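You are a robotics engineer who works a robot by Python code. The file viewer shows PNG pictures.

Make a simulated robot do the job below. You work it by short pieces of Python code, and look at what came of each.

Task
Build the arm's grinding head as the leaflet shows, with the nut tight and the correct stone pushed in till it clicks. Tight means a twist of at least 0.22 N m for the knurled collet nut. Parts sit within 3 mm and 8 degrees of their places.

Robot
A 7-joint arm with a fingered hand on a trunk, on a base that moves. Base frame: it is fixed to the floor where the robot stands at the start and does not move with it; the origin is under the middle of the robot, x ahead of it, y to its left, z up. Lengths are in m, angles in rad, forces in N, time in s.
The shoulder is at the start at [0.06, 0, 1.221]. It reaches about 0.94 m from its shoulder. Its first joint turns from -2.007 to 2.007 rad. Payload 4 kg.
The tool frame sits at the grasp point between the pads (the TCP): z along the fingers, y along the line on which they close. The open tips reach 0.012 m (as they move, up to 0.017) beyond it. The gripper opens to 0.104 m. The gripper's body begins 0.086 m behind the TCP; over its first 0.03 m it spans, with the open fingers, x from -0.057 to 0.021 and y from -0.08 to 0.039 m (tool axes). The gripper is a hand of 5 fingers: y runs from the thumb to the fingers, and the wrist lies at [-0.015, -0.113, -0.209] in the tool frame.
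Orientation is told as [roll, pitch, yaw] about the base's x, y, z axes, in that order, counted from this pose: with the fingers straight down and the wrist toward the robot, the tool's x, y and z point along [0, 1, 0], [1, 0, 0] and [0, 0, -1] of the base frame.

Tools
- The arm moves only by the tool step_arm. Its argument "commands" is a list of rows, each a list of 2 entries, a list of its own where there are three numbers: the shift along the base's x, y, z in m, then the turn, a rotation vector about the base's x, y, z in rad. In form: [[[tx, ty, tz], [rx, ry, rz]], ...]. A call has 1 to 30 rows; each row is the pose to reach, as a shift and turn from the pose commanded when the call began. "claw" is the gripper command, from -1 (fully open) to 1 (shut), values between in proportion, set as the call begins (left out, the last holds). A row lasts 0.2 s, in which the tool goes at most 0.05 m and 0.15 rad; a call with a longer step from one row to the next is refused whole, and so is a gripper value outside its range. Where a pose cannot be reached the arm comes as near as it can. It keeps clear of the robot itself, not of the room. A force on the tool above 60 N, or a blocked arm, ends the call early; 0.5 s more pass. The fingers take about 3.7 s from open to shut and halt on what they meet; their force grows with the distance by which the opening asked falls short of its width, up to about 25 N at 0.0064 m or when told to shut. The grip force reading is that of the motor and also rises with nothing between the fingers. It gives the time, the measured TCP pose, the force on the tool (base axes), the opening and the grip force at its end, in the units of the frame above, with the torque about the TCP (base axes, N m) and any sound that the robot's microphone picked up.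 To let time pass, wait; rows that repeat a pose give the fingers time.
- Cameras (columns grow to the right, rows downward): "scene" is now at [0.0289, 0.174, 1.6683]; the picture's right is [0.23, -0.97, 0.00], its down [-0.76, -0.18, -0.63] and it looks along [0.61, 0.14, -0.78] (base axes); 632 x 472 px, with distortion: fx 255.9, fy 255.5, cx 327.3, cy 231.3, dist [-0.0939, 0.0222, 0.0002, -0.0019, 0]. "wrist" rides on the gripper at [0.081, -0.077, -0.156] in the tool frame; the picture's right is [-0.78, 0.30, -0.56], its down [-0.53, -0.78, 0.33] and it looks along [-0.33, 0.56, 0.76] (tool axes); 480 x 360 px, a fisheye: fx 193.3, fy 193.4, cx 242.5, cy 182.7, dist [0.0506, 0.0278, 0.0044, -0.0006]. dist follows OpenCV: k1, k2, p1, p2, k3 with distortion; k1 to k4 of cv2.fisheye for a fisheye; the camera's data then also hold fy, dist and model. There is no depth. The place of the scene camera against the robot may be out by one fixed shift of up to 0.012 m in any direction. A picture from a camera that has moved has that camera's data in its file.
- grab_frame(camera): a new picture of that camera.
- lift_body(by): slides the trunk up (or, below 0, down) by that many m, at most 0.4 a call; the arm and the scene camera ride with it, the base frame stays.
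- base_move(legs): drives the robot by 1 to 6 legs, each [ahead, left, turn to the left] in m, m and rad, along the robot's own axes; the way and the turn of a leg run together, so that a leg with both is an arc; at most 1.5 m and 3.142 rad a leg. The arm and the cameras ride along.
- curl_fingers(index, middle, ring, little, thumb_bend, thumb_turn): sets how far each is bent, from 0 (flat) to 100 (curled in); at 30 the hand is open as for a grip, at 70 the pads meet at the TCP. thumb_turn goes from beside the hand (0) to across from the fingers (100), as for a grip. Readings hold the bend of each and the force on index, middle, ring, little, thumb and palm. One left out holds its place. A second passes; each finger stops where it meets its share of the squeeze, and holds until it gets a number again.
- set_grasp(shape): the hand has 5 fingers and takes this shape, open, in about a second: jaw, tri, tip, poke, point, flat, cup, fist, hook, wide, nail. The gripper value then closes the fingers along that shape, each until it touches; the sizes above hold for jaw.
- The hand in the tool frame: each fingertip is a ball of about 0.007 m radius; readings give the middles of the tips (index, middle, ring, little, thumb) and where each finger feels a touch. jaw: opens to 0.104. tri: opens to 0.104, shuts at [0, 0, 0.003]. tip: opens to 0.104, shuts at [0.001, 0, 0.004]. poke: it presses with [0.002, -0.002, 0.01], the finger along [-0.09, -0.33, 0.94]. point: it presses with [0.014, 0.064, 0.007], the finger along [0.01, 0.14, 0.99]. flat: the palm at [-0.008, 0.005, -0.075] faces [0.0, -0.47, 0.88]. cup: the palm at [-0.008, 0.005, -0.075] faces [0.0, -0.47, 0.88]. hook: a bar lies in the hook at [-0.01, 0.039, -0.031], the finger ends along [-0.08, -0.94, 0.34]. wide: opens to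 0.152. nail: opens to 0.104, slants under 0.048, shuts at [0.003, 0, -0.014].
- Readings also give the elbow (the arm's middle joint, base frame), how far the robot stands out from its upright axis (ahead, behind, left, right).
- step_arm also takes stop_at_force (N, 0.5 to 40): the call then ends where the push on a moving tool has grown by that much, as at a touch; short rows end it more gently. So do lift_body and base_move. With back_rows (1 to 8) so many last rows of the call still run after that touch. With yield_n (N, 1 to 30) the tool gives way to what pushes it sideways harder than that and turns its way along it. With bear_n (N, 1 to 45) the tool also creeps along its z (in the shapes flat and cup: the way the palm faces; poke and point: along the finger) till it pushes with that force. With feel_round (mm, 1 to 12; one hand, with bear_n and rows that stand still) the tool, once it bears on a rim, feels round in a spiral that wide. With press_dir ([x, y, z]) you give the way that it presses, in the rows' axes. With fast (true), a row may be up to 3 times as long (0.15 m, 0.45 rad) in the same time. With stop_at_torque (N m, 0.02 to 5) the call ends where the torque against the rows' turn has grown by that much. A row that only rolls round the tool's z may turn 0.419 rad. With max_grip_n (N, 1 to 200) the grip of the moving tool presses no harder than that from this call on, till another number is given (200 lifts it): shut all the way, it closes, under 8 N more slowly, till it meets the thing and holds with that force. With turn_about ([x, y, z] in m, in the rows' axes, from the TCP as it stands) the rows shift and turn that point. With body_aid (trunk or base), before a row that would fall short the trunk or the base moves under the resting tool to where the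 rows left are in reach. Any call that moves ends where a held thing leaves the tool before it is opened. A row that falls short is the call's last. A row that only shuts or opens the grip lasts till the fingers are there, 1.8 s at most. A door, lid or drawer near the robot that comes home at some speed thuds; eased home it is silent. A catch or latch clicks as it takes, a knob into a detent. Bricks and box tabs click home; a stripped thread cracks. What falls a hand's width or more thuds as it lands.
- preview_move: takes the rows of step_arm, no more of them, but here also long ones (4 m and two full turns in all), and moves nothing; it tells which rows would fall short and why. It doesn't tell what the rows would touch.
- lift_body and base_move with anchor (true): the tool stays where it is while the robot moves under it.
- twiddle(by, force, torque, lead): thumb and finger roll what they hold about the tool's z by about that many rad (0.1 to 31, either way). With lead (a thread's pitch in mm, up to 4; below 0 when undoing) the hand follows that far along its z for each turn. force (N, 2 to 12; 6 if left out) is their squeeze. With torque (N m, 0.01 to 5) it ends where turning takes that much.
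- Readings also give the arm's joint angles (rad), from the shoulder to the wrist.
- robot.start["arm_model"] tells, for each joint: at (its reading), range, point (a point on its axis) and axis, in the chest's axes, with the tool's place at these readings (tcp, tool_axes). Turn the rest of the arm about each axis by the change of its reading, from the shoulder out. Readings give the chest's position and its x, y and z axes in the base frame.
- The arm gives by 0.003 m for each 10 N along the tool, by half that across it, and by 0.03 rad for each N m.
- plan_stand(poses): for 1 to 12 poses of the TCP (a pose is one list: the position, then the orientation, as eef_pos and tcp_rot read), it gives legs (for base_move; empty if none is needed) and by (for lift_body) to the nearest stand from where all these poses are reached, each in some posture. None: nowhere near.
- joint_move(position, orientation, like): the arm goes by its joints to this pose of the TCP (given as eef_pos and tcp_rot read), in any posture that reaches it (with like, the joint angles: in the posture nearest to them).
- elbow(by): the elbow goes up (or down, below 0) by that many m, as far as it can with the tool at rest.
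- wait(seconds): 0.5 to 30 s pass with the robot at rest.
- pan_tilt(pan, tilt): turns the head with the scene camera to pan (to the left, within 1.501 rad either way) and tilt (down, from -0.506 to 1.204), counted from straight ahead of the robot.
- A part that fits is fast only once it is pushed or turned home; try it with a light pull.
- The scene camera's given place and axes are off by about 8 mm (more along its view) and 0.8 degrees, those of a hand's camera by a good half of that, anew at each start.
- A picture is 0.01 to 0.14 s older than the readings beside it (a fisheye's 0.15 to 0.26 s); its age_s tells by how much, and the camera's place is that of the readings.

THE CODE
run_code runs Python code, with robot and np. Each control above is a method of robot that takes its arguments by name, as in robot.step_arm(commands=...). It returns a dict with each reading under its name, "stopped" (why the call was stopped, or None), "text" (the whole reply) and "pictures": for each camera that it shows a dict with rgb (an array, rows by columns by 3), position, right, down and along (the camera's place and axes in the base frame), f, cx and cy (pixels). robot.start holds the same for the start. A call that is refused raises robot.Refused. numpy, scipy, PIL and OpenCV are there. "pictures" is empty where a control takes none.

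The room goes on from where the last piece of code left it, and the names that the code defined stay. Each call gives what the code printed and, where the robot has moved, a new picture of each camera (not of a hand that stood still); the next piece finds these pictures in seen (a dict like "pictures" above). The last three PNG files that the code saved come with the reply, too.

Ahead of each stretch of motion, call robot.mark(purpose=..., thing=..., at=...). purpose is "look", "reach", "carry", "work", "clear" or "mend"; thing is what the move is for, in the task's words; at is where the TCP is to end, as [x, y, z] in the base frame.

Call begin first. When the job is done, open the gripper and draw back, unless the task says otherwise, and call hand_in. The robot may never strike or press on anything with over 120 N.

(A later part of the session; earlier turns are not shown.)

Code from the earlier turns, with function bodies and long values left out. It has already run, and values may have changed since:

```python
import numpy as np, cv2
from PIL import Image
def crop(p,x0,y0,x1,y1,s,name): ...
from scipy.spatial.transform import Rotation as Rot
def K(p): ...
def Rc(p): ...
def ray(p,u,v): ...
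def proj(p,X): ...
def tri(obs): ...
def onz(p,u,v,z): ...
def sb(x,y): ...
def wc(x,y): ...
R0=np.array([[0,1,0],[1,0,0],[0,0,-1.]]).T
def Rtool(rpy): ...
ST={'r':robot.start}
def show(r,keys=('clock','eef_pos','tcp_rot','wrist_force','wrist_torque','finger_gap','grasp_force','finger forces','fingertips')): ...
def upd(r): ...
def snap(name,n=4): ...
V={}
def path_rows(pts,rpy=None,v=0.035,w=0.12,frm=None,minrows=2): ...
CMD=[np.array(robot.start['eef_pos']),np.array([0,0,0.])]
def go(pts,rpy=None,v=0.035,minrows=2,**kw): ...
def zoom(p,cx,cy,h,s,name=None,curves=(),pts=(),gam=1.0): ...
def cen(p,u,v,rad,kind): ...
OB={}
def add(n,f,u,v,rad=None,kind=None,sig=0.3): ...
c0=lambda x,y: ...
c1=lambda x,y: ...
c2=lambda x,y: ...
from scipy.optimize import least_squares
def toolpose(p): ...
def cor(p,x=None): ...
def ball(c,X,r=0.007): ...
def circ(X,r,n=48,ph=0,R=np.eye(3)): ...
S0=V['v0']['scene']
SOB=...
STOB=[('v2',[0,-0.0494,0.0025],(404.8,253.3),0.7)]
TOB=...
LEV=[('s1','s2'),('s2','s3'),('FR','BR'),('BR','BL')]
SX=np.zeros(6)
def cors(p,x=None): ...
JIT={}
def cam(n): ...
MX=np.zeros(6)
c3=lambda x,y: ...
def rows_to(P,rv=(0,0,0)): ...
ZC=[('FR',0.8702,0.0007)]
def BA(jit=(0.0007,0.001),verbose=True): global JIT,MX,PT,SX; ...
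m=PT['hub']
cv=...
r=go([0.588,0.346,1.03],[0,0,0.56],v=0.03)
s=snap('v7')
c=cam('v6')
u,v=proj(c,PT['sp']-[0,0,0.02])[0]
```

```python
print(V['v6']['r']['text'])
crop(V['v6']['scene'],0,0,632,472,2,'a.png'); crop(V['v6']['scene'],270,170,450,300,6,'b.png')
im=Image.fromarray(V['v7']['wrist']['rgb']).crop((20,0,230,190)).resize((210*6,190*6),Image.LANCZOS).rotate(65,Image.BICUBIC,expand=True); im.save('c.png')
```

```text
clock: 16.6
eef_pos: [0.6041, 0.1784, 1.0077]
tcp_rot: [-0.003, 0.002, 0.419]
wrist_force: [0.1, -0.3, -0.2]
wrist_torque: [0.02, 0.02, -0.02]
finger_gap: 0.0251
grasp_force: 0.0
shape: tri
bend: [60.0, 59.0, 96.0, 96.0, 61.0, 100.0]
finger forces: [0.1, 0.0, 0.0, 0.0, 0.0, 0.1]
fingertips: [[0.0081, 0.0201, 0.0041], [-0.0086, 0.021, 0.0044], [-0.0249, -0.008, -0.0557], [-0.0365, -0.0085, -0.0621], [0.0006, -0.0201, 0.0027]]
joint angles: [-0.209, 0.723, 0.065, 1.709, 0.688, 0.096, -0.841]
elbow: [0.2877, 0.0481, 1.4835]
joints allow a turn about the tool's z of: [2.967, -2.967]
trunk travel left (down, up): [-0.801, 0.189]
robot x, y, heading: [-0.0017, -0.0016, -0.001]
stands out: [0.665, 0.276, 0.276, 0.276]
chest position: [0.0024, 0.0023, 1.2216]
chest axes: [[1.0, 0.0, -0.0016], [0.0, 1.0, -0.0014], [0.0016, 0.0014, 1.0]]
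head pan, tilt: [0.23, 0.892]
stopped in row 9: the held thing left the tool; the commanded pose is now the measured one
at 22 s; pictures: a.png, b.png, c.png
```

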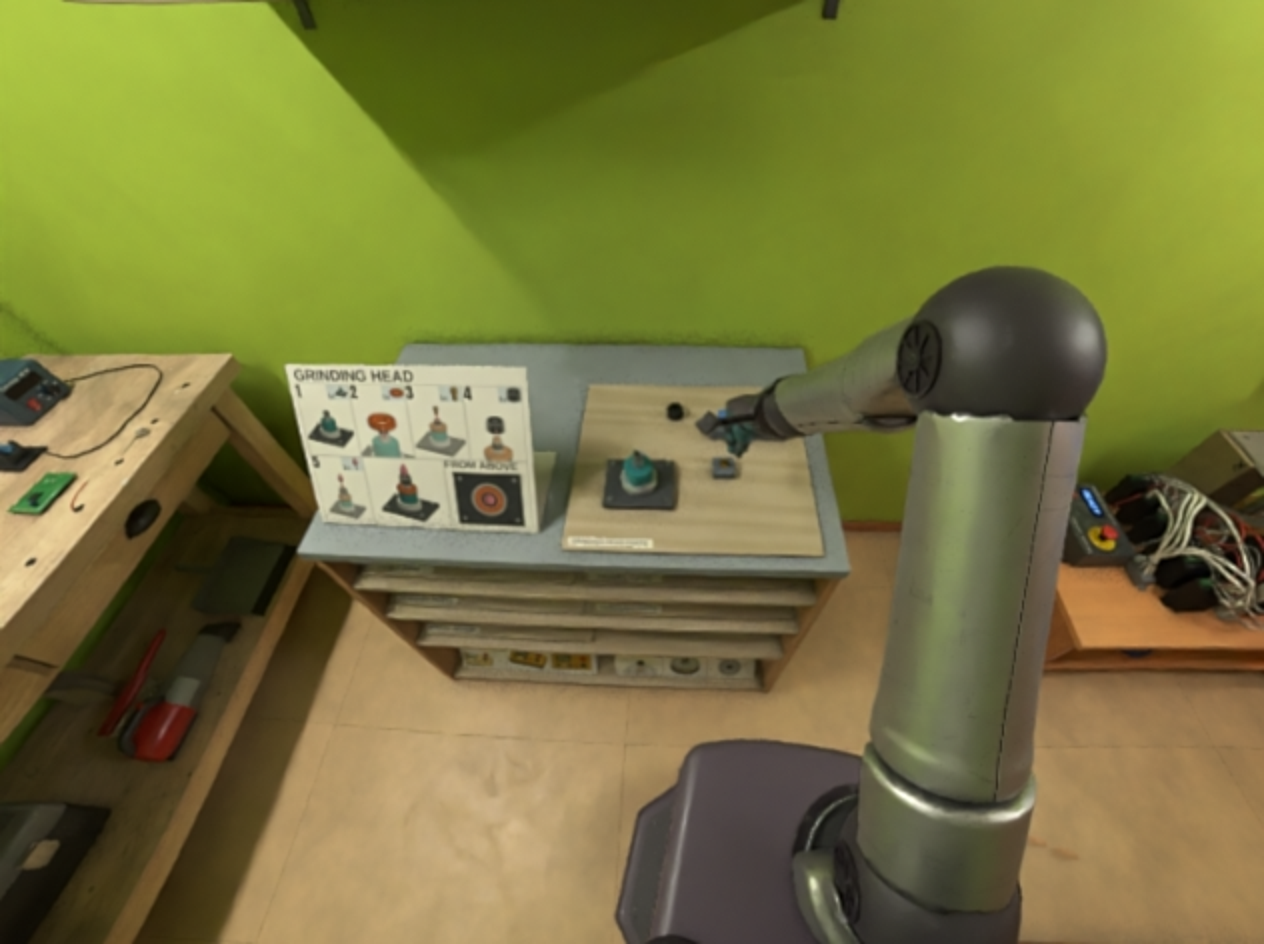

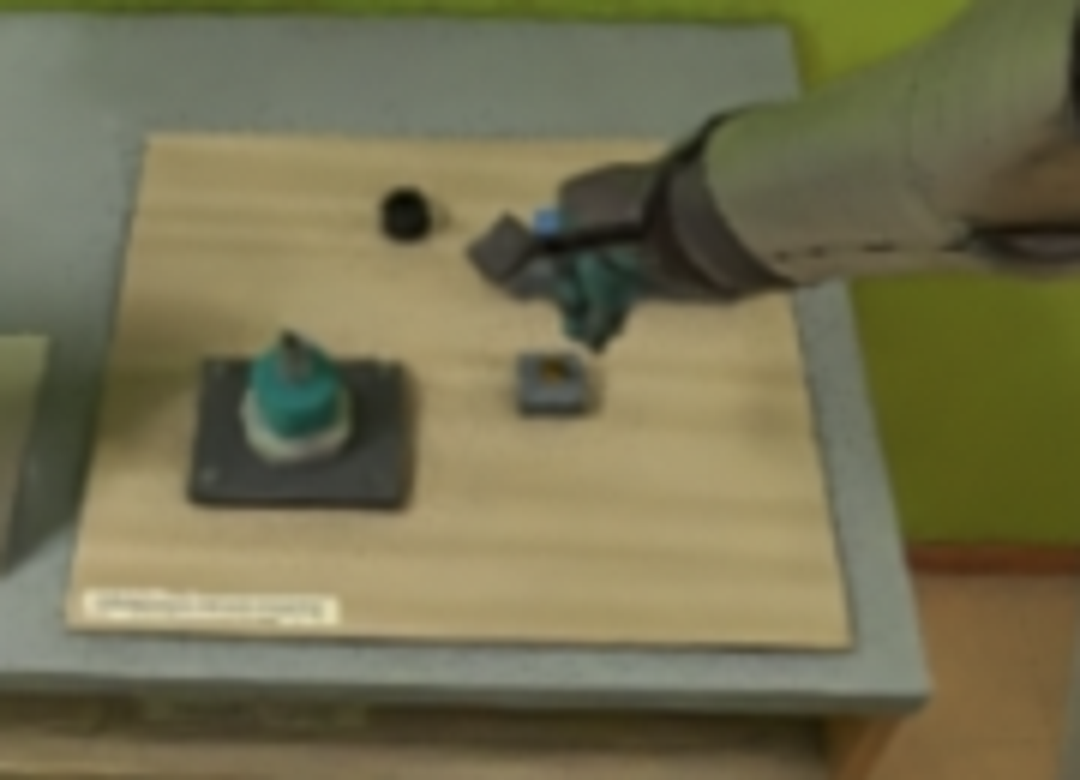

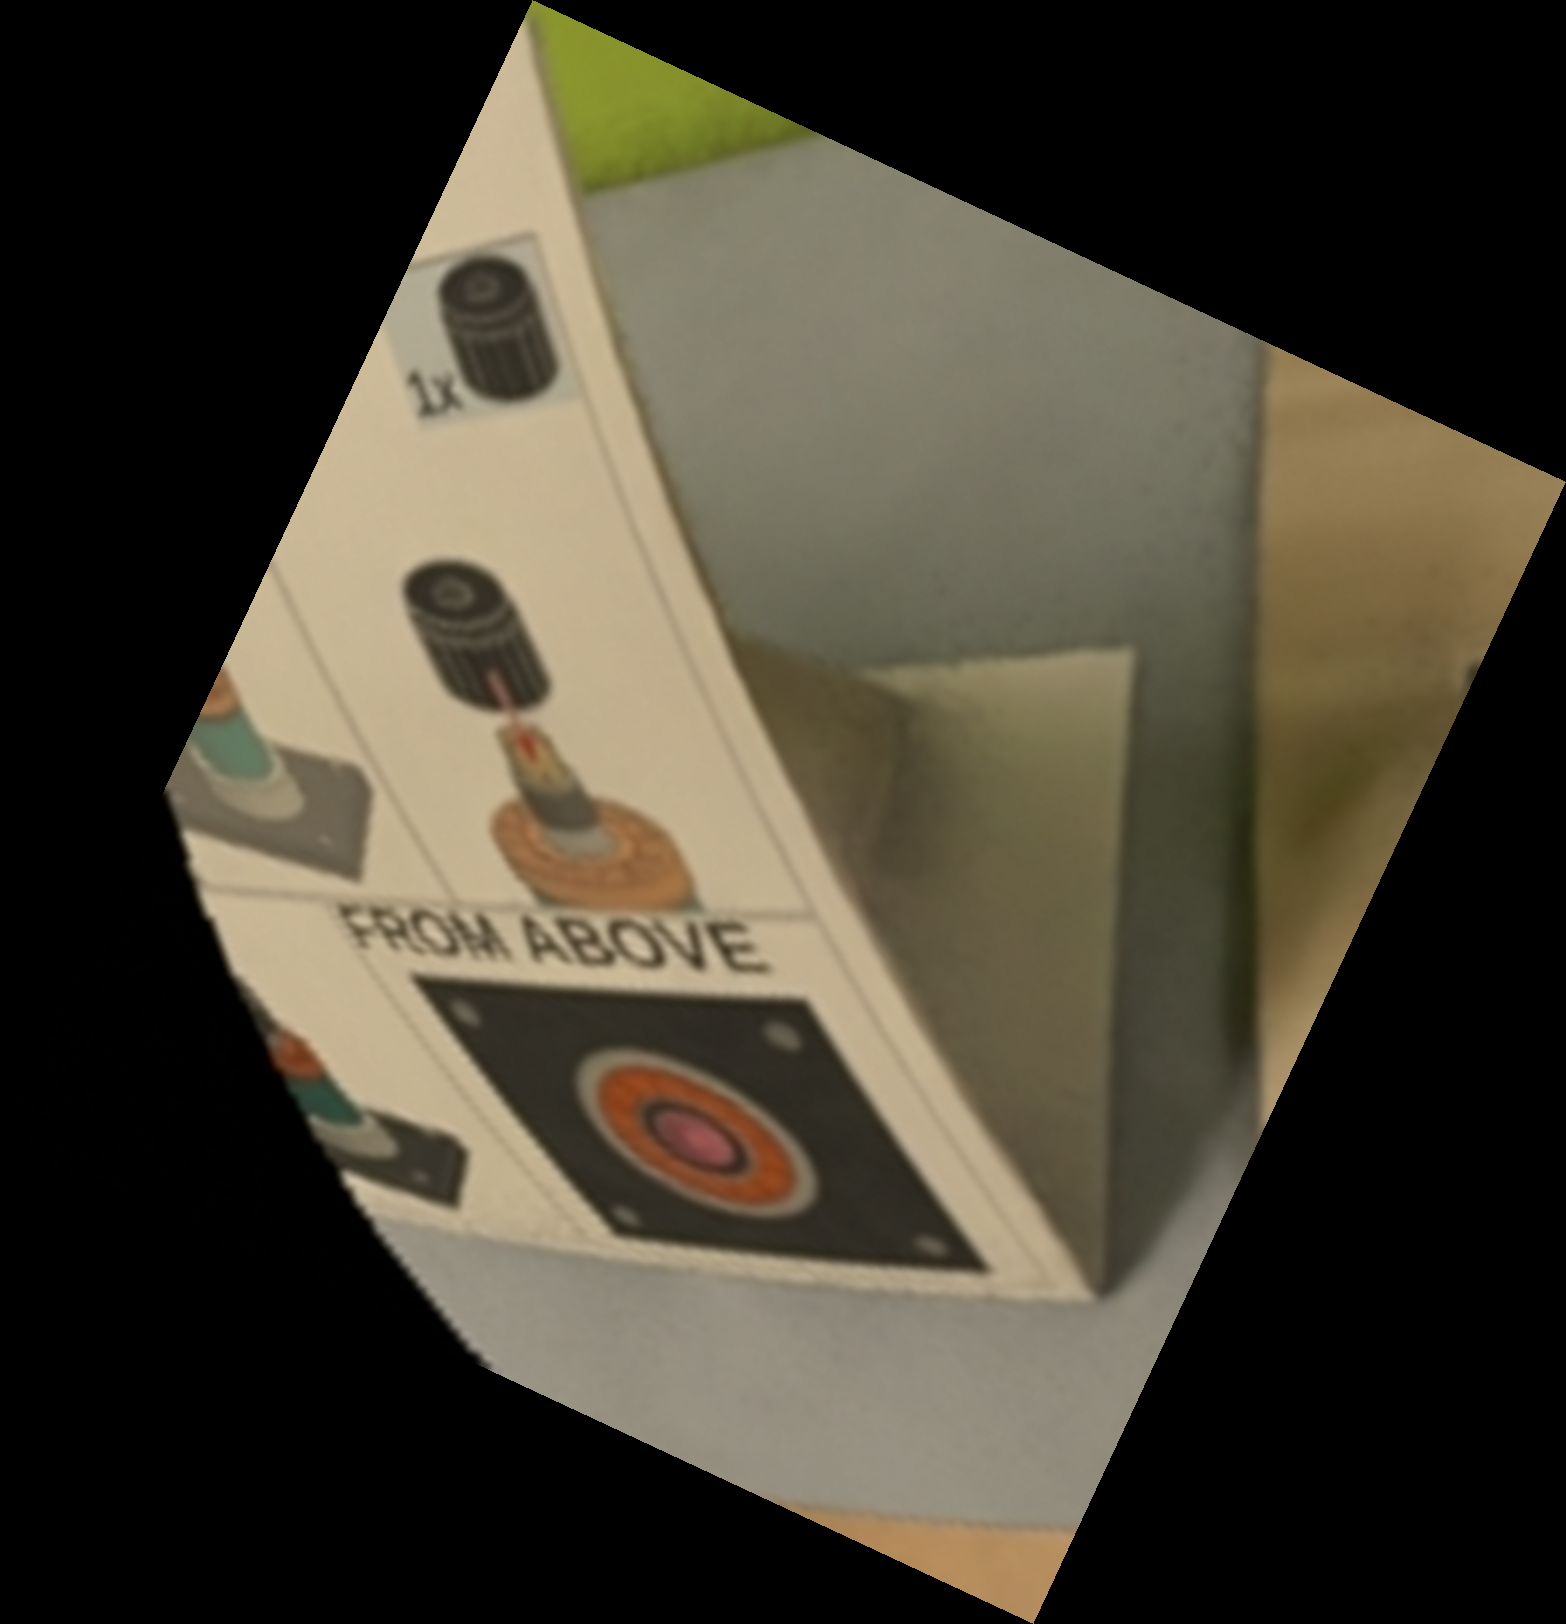

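```python
cs=cors(V['v6']['scene']); print(onz(cs,517,421,0.027),onz(cs,535,428,0.027)); print(V['v7']['r']['text'][-200:])
CMD[1]=np.array([0,0,0.679])
robot.mark(purpose='mend',thing='orange fan ring, fallen to the floor',at=[0.588,0.346,1.03])
r=upd(robot.pan_tilt(pan=-1.3,tilt=1.1)); print(r['head pan, tilt'])
s=snap('f0'); crop(s['scene'],0,0,632,472,2,'a.png')
```

```text
[ 0.2566 -0.8069  0.027 ] [ 0.2425 -0.898   0.027 ]
6, -0.001]
stands out: [0.645, 0.276, 0.387, 0.276]
chest position: [0.0024, 0.0026, 1.2216]
chest axes: [[1.0, 0.0, -0.0016], [0.0, 1.0, -0.0017], [0.0016, 0.0017, 1.0]]
head pan, tilt: [0.23, 0.892]
[-1.302, 1.098]
at 24 s; pictures: scene, wrist, a.png
```

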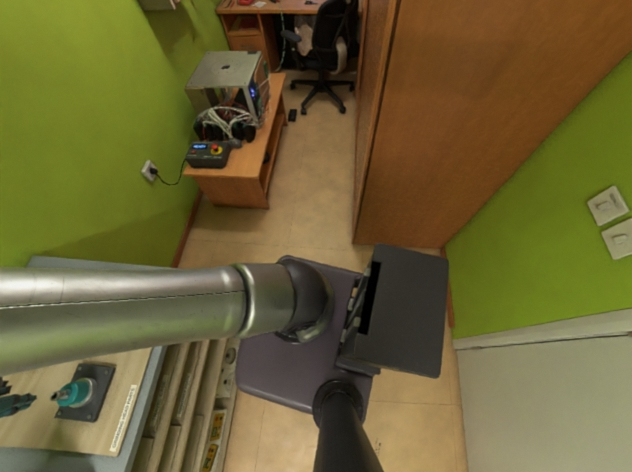

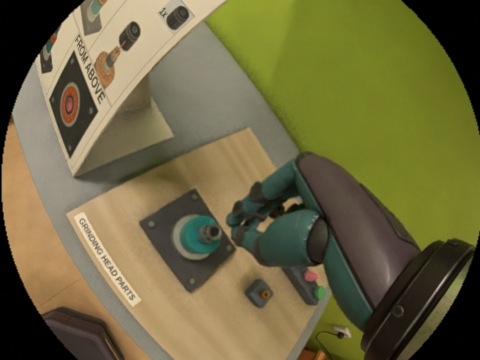

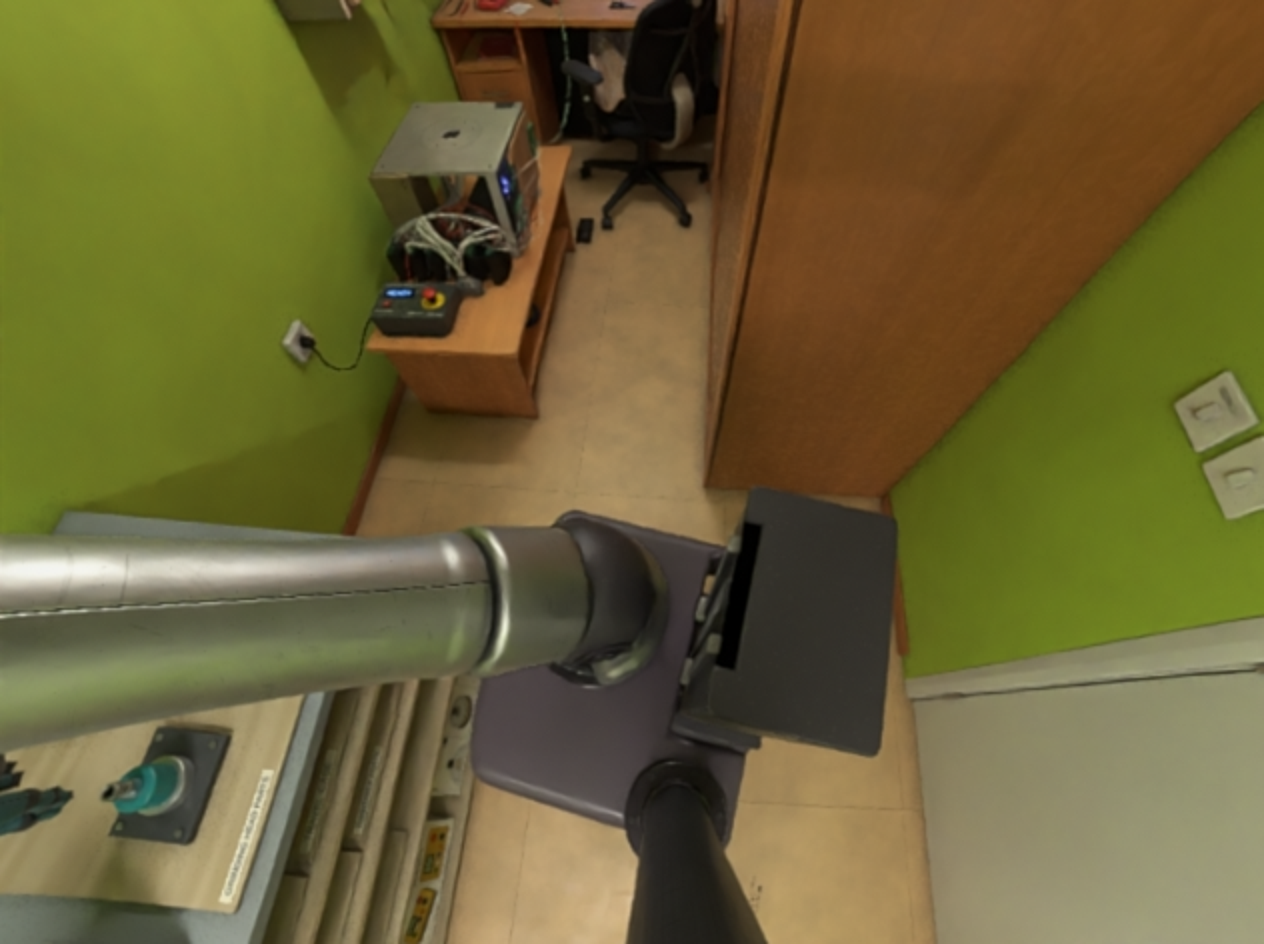

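```python
cs=cors(V['f0']['scene']); print(proj(cs,[[0.2566,-0.8069,0.027],[0.2425,-0.898,0.027],[0.3,-0.5,0],[0.33,-0.3,0],[0,-0.28,0],[0.2,-1.5,0]]))
for nm,uv in dict(wardrobe=(352,244),ward_back=(441,248),lowtable=(268,208),lowtable2=(213,205),lowfar=(287,125),wardfar=(355,100),chair=(322,90),wall=(175,265)).items(): print(nm,onz(cs,*uv,0))
crop(V['f0']['scene'],240,20,390,170,7,'a.png'); crop(V['f0']['scene'],160,150,460,350,4,'b.png'); crop(V['v6']['scene'],490,395,570,455,12,'c.png')
```

```text
[[323.67   217.158 ]
 [328.8085 207.3534]
 [305.6069 255.0194]
 [292.1464 281.2185]
 [340.188  297.3246]
 [351.7823 153.1457]]
wardrobe [ 0.0109 -0.6639  0.    ]
ward_back [-0.6068 -0.7965  0.    ]
lowtable [ 0.6911 -0.7904  0.    ]
lowtable2 [ 1.1202 -0.7066  0.    ]
lowfar [ 0.8619 -1.6957  0.    ]
wardfar [ 0.3259 -2.2244  0.    ]
chair [ 0.6928 -2.2991  0.    ]
wall [ 1.158  -0.1856  0.    ]
at 24 s; pictures: a.png, b.png, c.png
```

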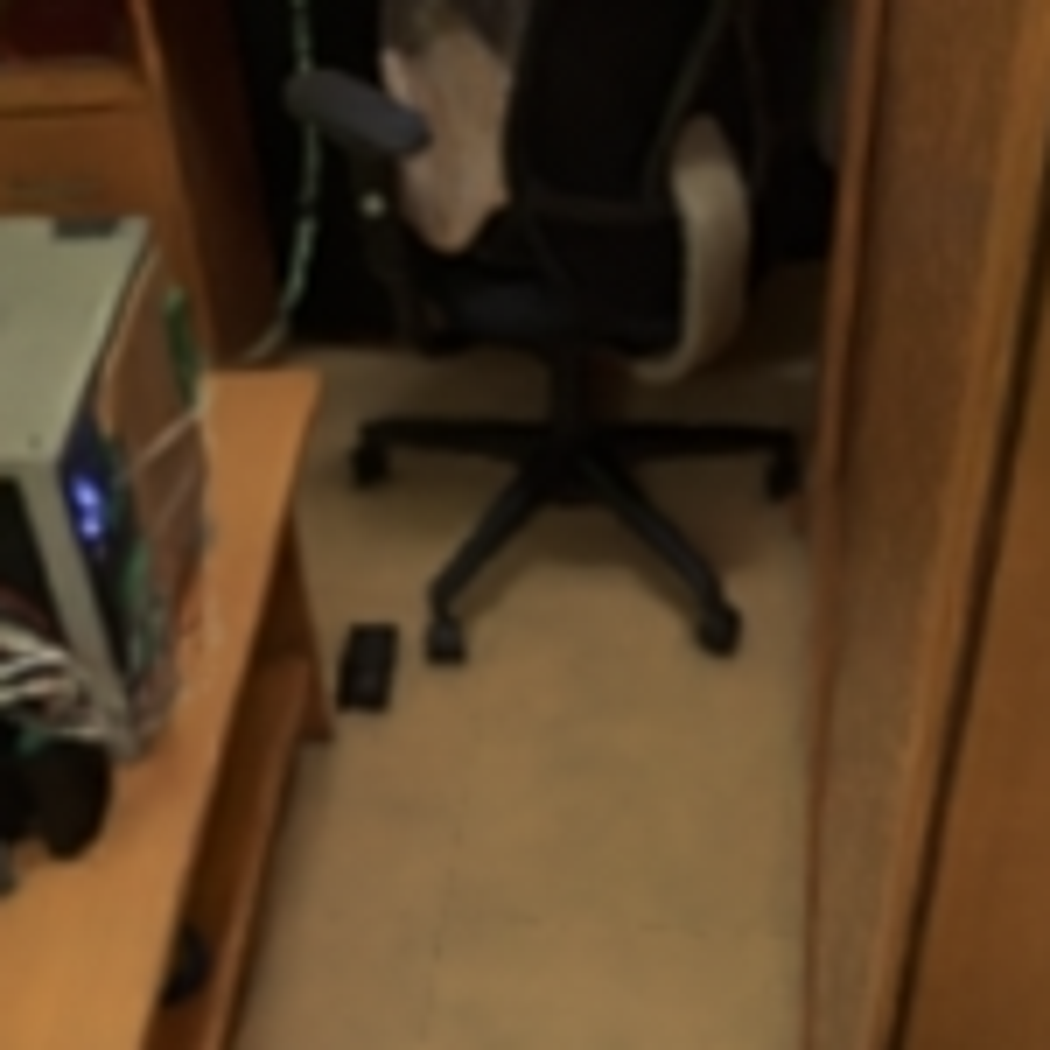

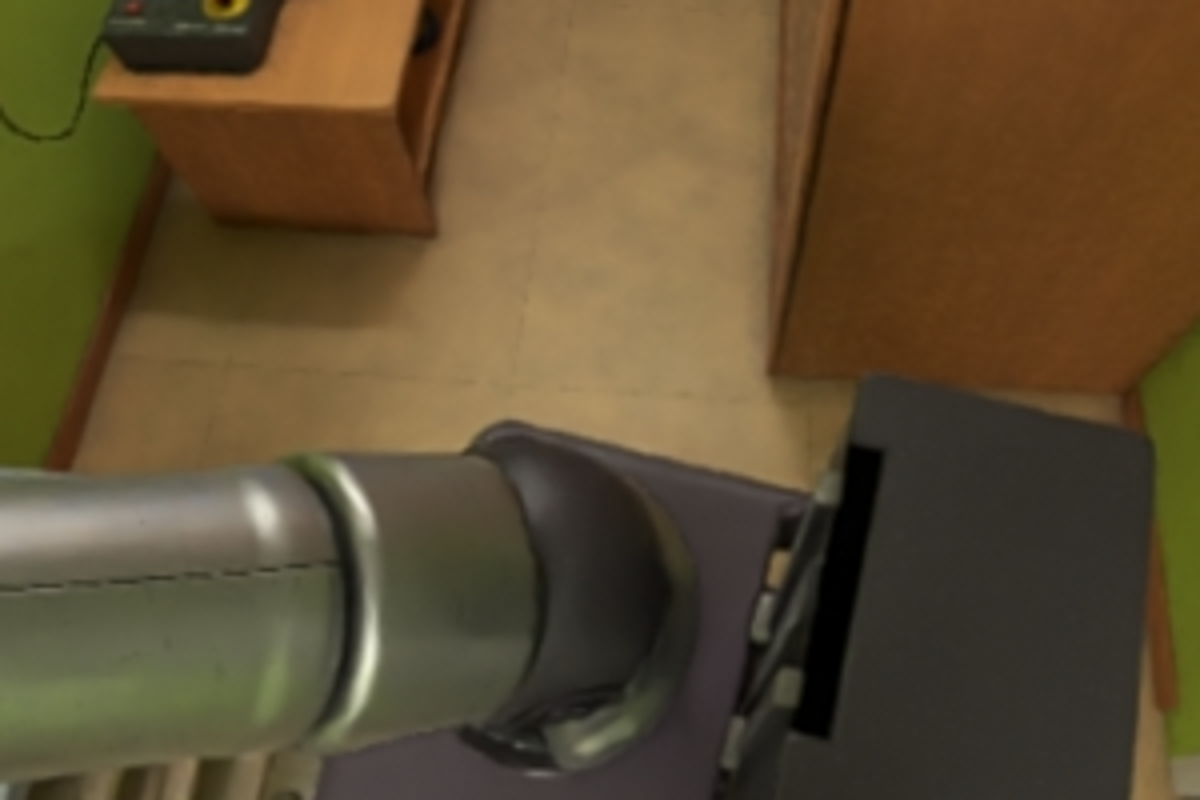

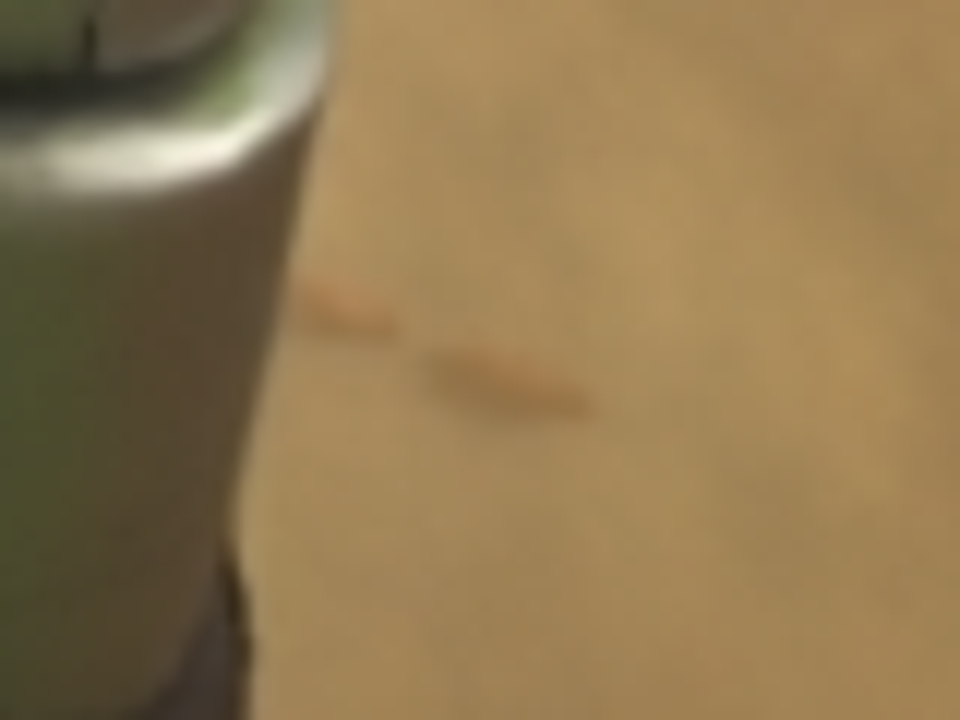

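```python
s=snap('f0',n=12); p=s['scene']
a=p['rgb'].astype(float)
g=(a[...,0]-a[...,1])/(a[...,0]+a[...,1]+10)
im=np.clip((g-0.1)/0.35,0,1)*255
A=Image.fromarray(im.astype(np.uint8)).crop((300,60,390,250)).resize((540,1140),Image.BICUBIC).convert('RGB')
B=Image.fromarray(np.clip(a*1.6,0,255).astype(np.uint8)).crop((300,60,390,250)).resize((540,1140),Image.BICUBIC)
C=Image.new('RGB',(1080,1140));C.paste(A,(0,0));C.paste(B,(540,0));C.save('a.png')
zoom(p,350,95,25,20,'b.png',gam=0.6)
print(onz(cs,353.5,93.5,0.02))
```

```text
b.png origin 325 70 scale 20
[ 0.3584 -2.2968  0.02  ]
at 24 s; pictures: a.png, b.png
```

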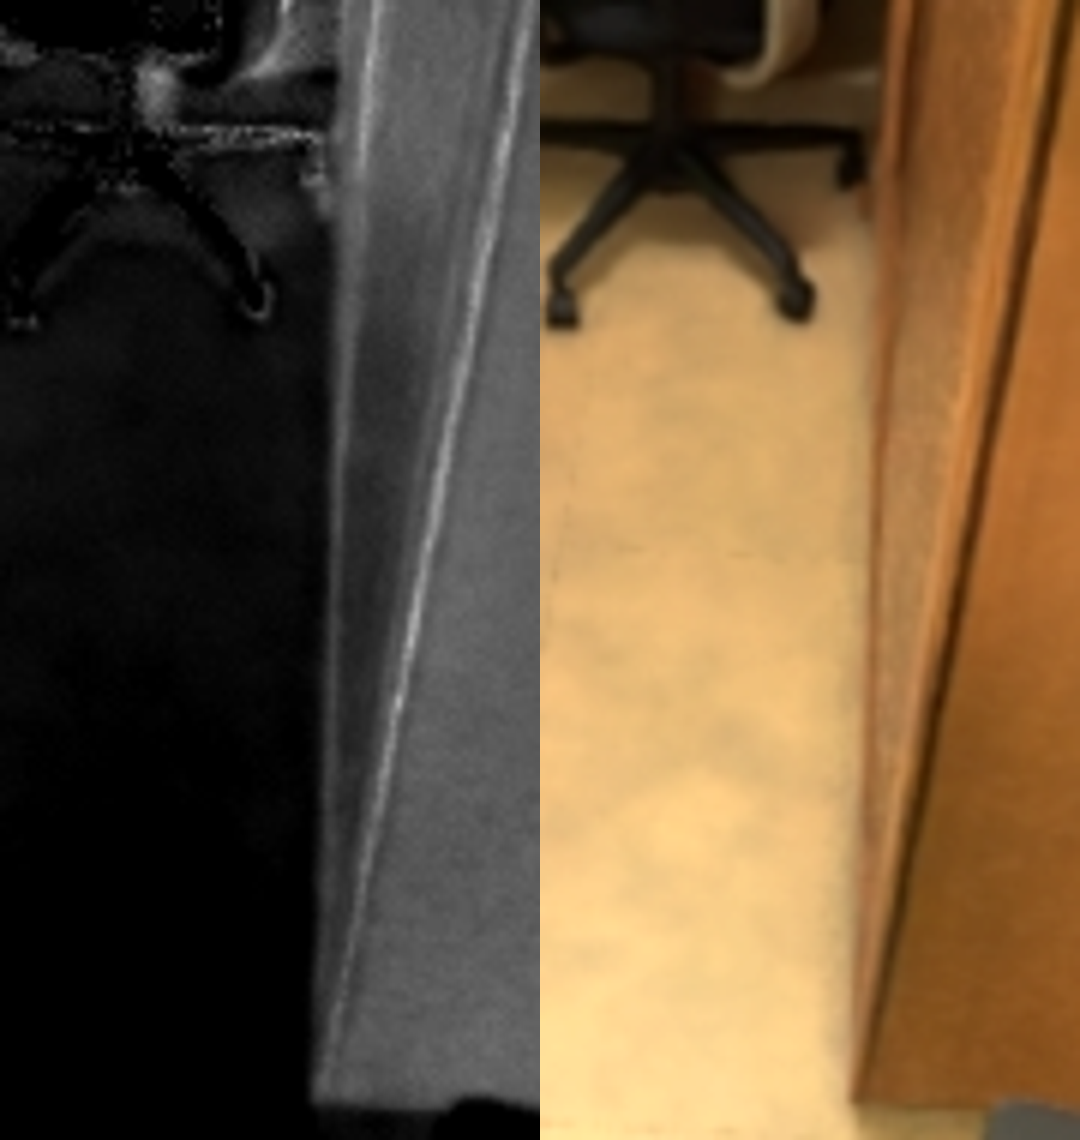

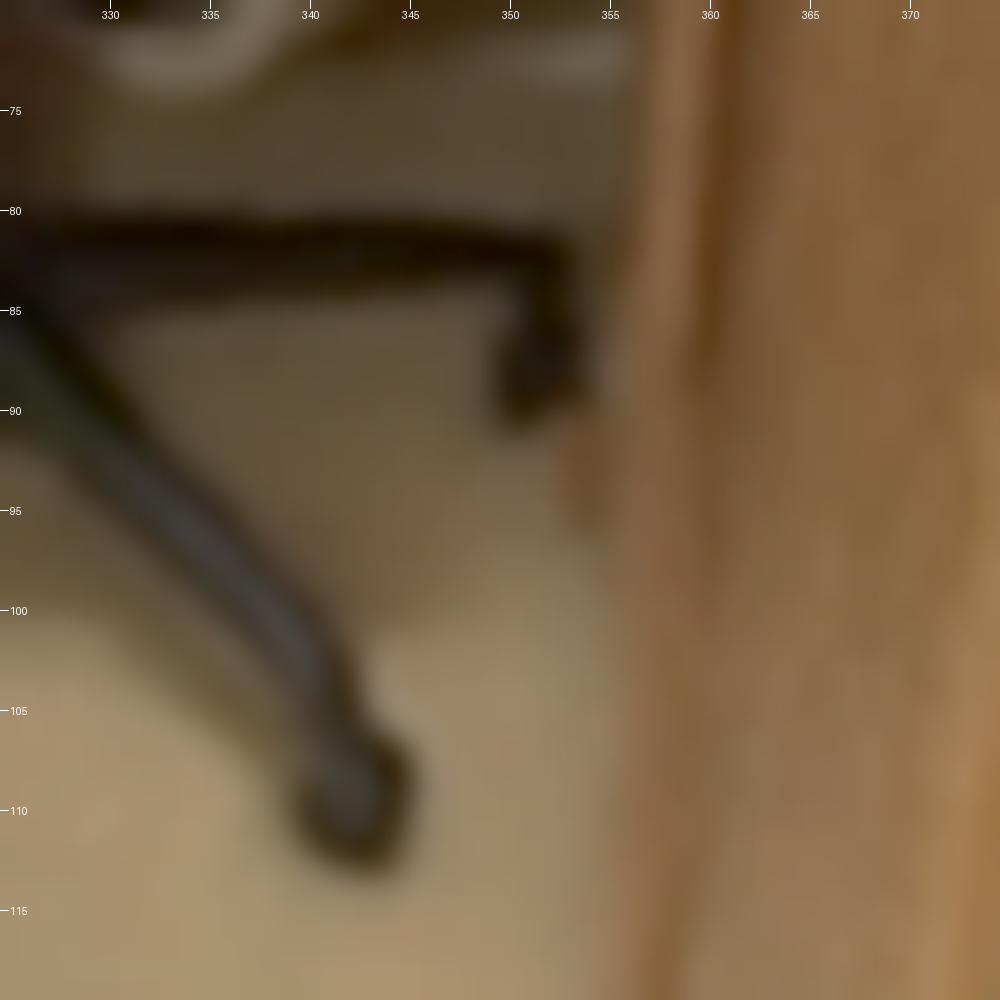

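```python
class Stop(Exception): pass
def sync():
    p=robot.grab_frame(camera='wrist')['pictures']['wrist']; t,Rt=toolpose(p); r=ST['r']
    CMD[0]=0.7*t+0.3*np.array(r['eef_pos']); CMD[1]=Rot.from_matrix(Rt@R0.T).as_euler('xyz')
def go(pts,rpy=None,v=0.035,minrows=2,ok=False,**kw):
    if np.ndim(pts)==1: pts=[pts]
    rows=path_rows(pts,rpy,v,frm=CMD,minrows=minrows)
    r=upd(robot.step_arm(commands=rows,**kw))
    if r['stopped'] is None and 'bear_n' not in kw:
        CMD[0]=np.array(pts[-1],float)
        if rpy is not None: CMD[1]=np.array(rpy,float)
    else:
        sync()
        if not ok and r['stopped']: print(r['text']); raise Stop(r['stopped'])
    return r
TH=0.193; U=np.array([np.cos(TH),np.sin(TH),0]); Wd=np.array([np.sin(TH),-np.cos(TH),0]); Z=np.array([0,0,1.])
uw=lambda X:np.array([np.dot(X,U),np.dot(X,Wd),np.array(X)[...,2]]).T
xyz=lambda u,w,z:u*U+w*Wd+z*Z
def leg_to(X,h):
    x,y,h0=ST['r']['robot x, y, heading']; dh=h-h0; d=np.array([X[0]-x,X[1]-y]); a=h0+dh/2
    k=1 if abs(dh)<1e-4 else (dh/2)/np.sin(dh/2)
    return [float(k*(np.cos(a)*d[0]+np.sin(a)*d[1])),float(k*(-np.sin(a)*d[0]+np.cos(a)*d[1])),float(dh)]
for nm,uv in dict(wardrobe=(352,244),lowtable=(268,208),lowfar=(287,125),wardmid=(355,160),wardfar=(356,110),ring=(353.7,96)).items(): print(nm,uw(onz(cs,*uv,0)))
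print('cab corner',uw(onz(cors(S0),424,285,0.866)))
robot.mark(purpose='mend',thing='orange fan ring, fallen to the floor',at=[0.36,-2.30,0.03])
r=go([[0.575,0.32,1.09],[0.44,0.05,1.15]],[0,0,0.1],claw=-0.3); print(r['stands out'],r['elbow'])
L=leg_to(xyz(0.15,0.27,0),TH-np.pi/2); print(L)
```

```text
wardrobe [-0.1167  0.6537  0.    ]
lowtable [0.5267 0.9082 0.    ]
lowfar [0.5207 1.8296 0.    ]
wardmid [-0.1206  1.4338  0.    ]
wardfar [-0.119   2.0889  0.    ]
ring [-0.0925  2.3107  0.    ]
cab corner [0.4771 0.1424 0.866 ]
[0.512, 0.276, 0.276, 0.276] [0.0466, -0.0147, 1.5729]
[0.3295167883485226, -0.05783666020411728, -1.3767963267948966]
at 28 s; pictures: scene, wrist
```

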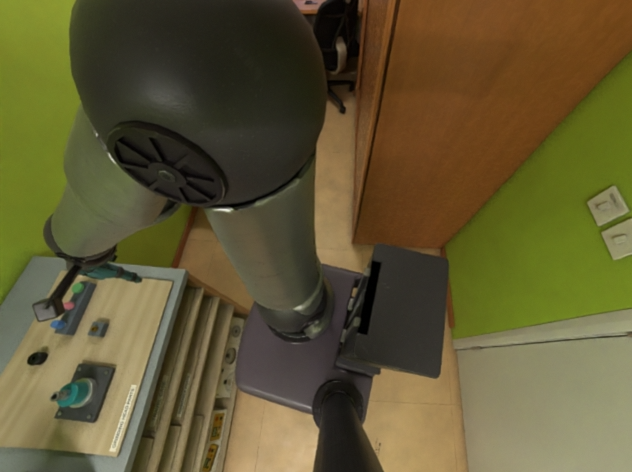

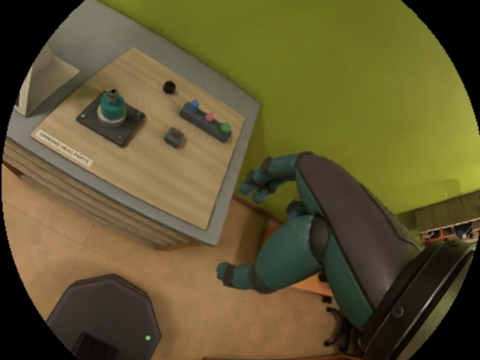

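```python
s=snap('v8')
r=upd(robot.base_move(legs=[L])); show(r)
r=upd(robot.pan_tilt(pan=0.0,tilt=0.9))
s=snap('f1',8); crop(s['scene'],0,0,632,472,2,'a.png'); crop(s['wrist'],0,0,480,360,2.5,'b.png')
```

```text
clock: 31.8
eef_pos: [0.3356, -0.6509, 1.1526]
tcp_rot: [-0.003, 0.001, -1.264]
wrist_force: [0.1, 0.9, -0.8]
wrist_torque: [-0.02, 0.02, 0.01]
finger_gap: 0.0685
grasp_force: 0.0
shape: tri
bend: [44.0, 44.0, 95.0, 96.0, 44.0, 99.0]
finger forces: [0.1, 0.0, 0.0, 0.0, 0.1, 0.1]
fingertips: [[0.0079, 0.0404, 0.004], [-0.0092, 0.0406, 0.0048], [-0.0249, -0.0069, -0.0553], [-0.0359, -0.0073, -0.0614], [-0.0005, -0.0422, 0.0037]]
joint angles: [-0.916, -0.049, -0.815, 2.246, -0.103, 0.286, 0.075]
elbow: [0.1933, -0.2834, 1.5692]
trunk travel left (down, up): [-0.801, 0.189]
robot x, y, heading: [0.1957, -0.2314, -1.366]
stands out: [0.511, 0.276, 0.276, 0.276]
chest position: [0.1997, -0.231, 1.2207]
chest axes: [[0.2023, -0.9793, -0.0002], [0.9793, 0.2023, -0.0006], [0.0006, -0.0001, 1.0]]
head pan, tilt: [-1.302, 1.098]
cut short: leg 1
at 34 s; pictures: scene, wrist, a.png, b.png
```

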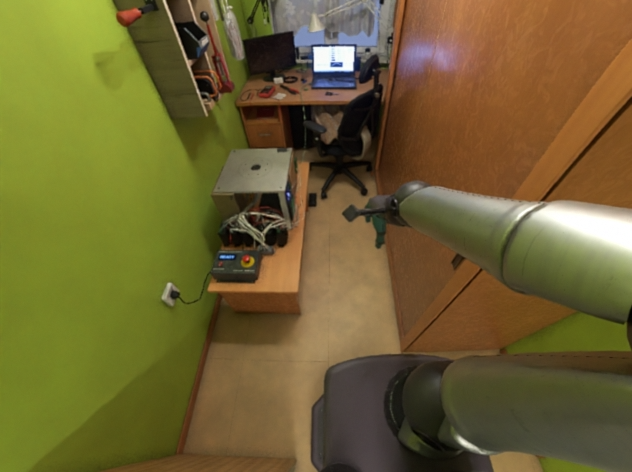

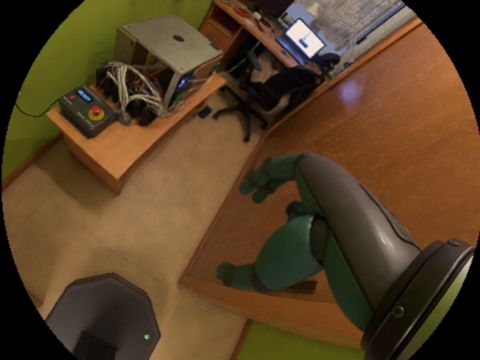

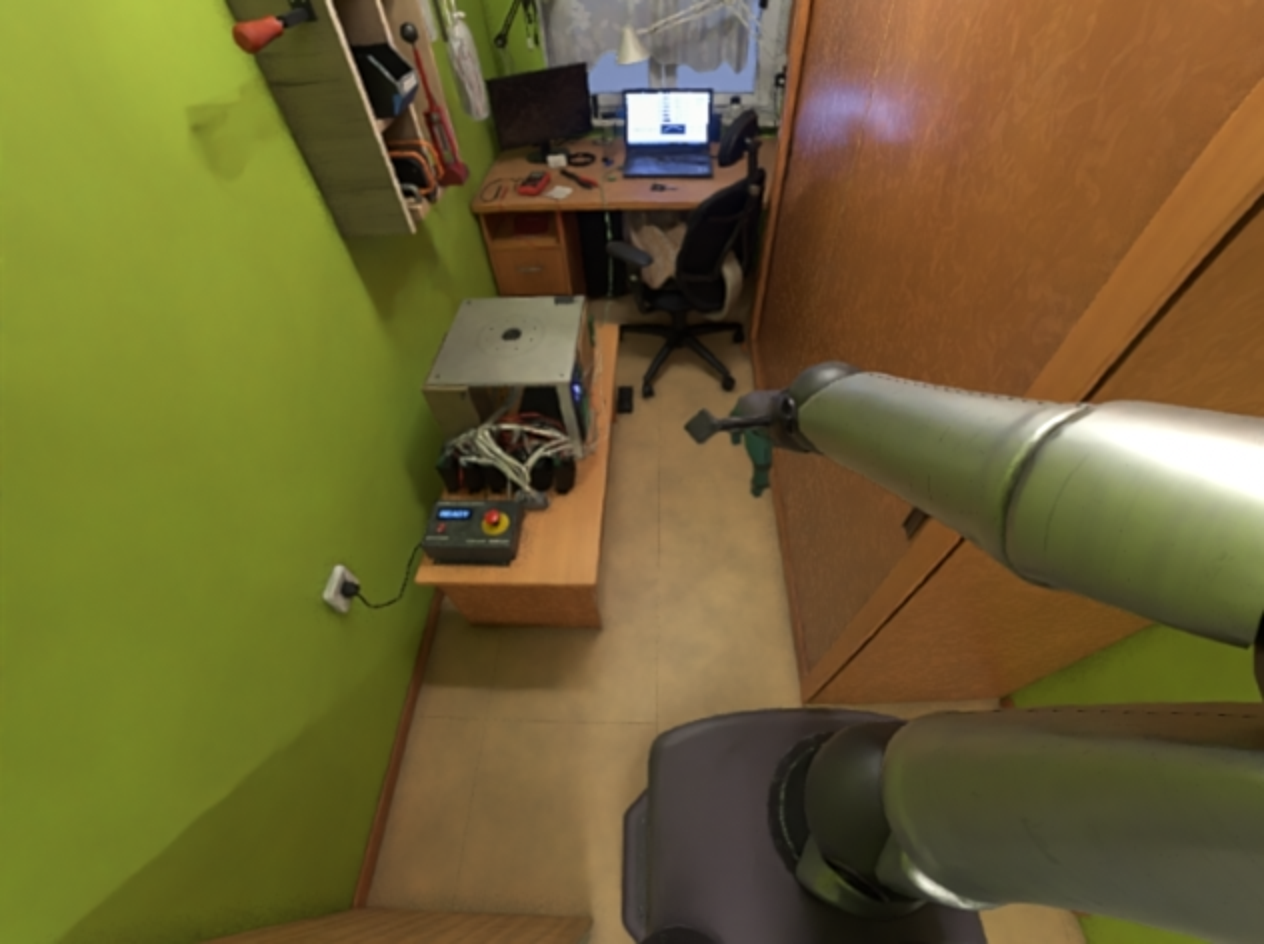

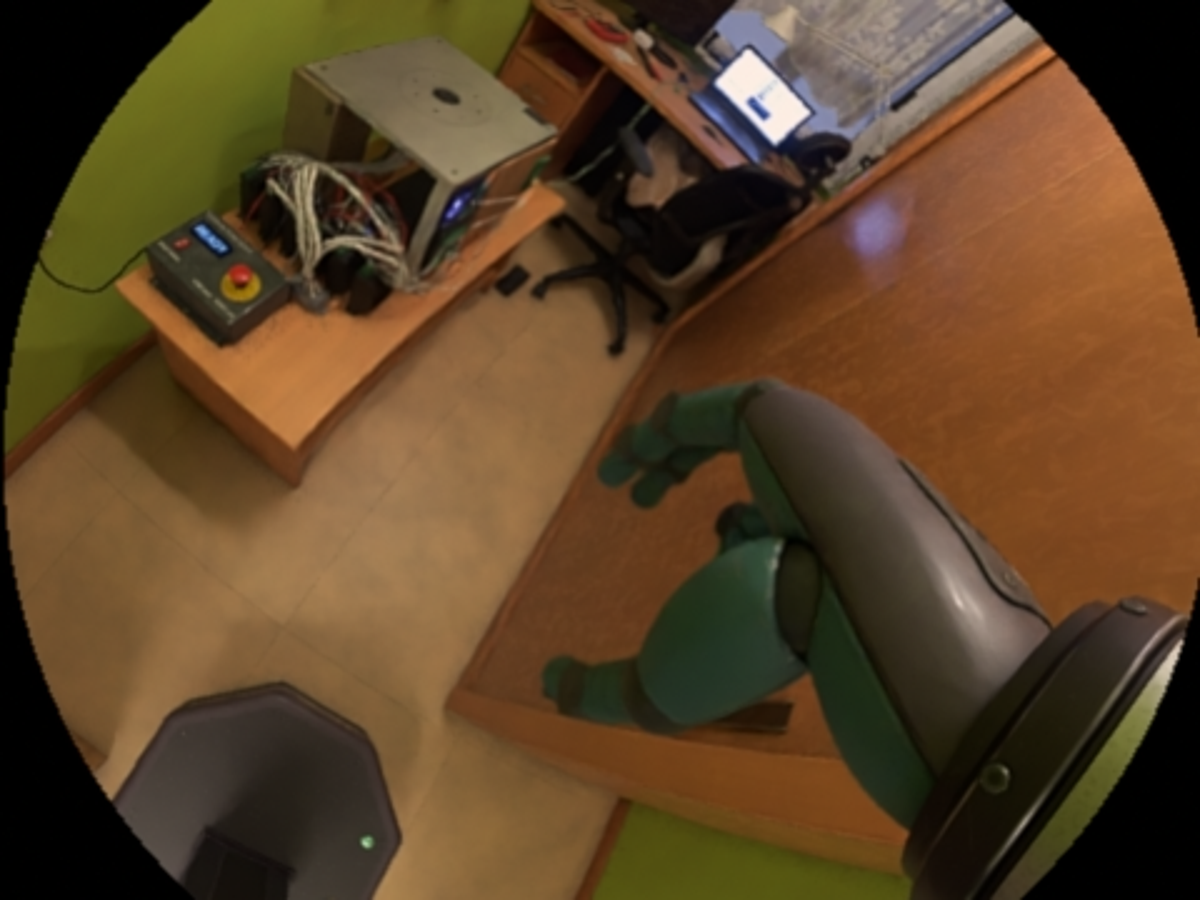

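```python
cs1=cors(V['f1']['scene']); cw=cam('f1'); Xr=xyz(-0.0925,2.32,0.027)
for c,n in((cs1,'a.png'),(cw,'b.png')):
    u,v=proj(c,Xr)[0]; print(u,v); zoom(c,u,v,30,16,n,gam=0.65)
def redmap(p):
    a=p['rgb'].astype(float); g=(a[...,0]-a[...,1])/(a[...,0]+a[...,1]+20); return (np.clip((g-0.1)/0.3,0,1)*255).astype(np.uint8)
C=Image.new('L',(1264+960,944));C.paste(Image.fromarray(redmap(cs1)).resize((1264,944)),(0,0));C.paste(Image.fromarray(redmap(cw)).resize((960,720)),(1264,0));C.save('c.png')
```

```text
371.6176581532603 172.89298720137418
a.png origin 342 143 scale 16
262.02111643555617 131.78615540634053
b.png origin 232 102 scale 16
at 34 s; pictures: a.png, b.png
```

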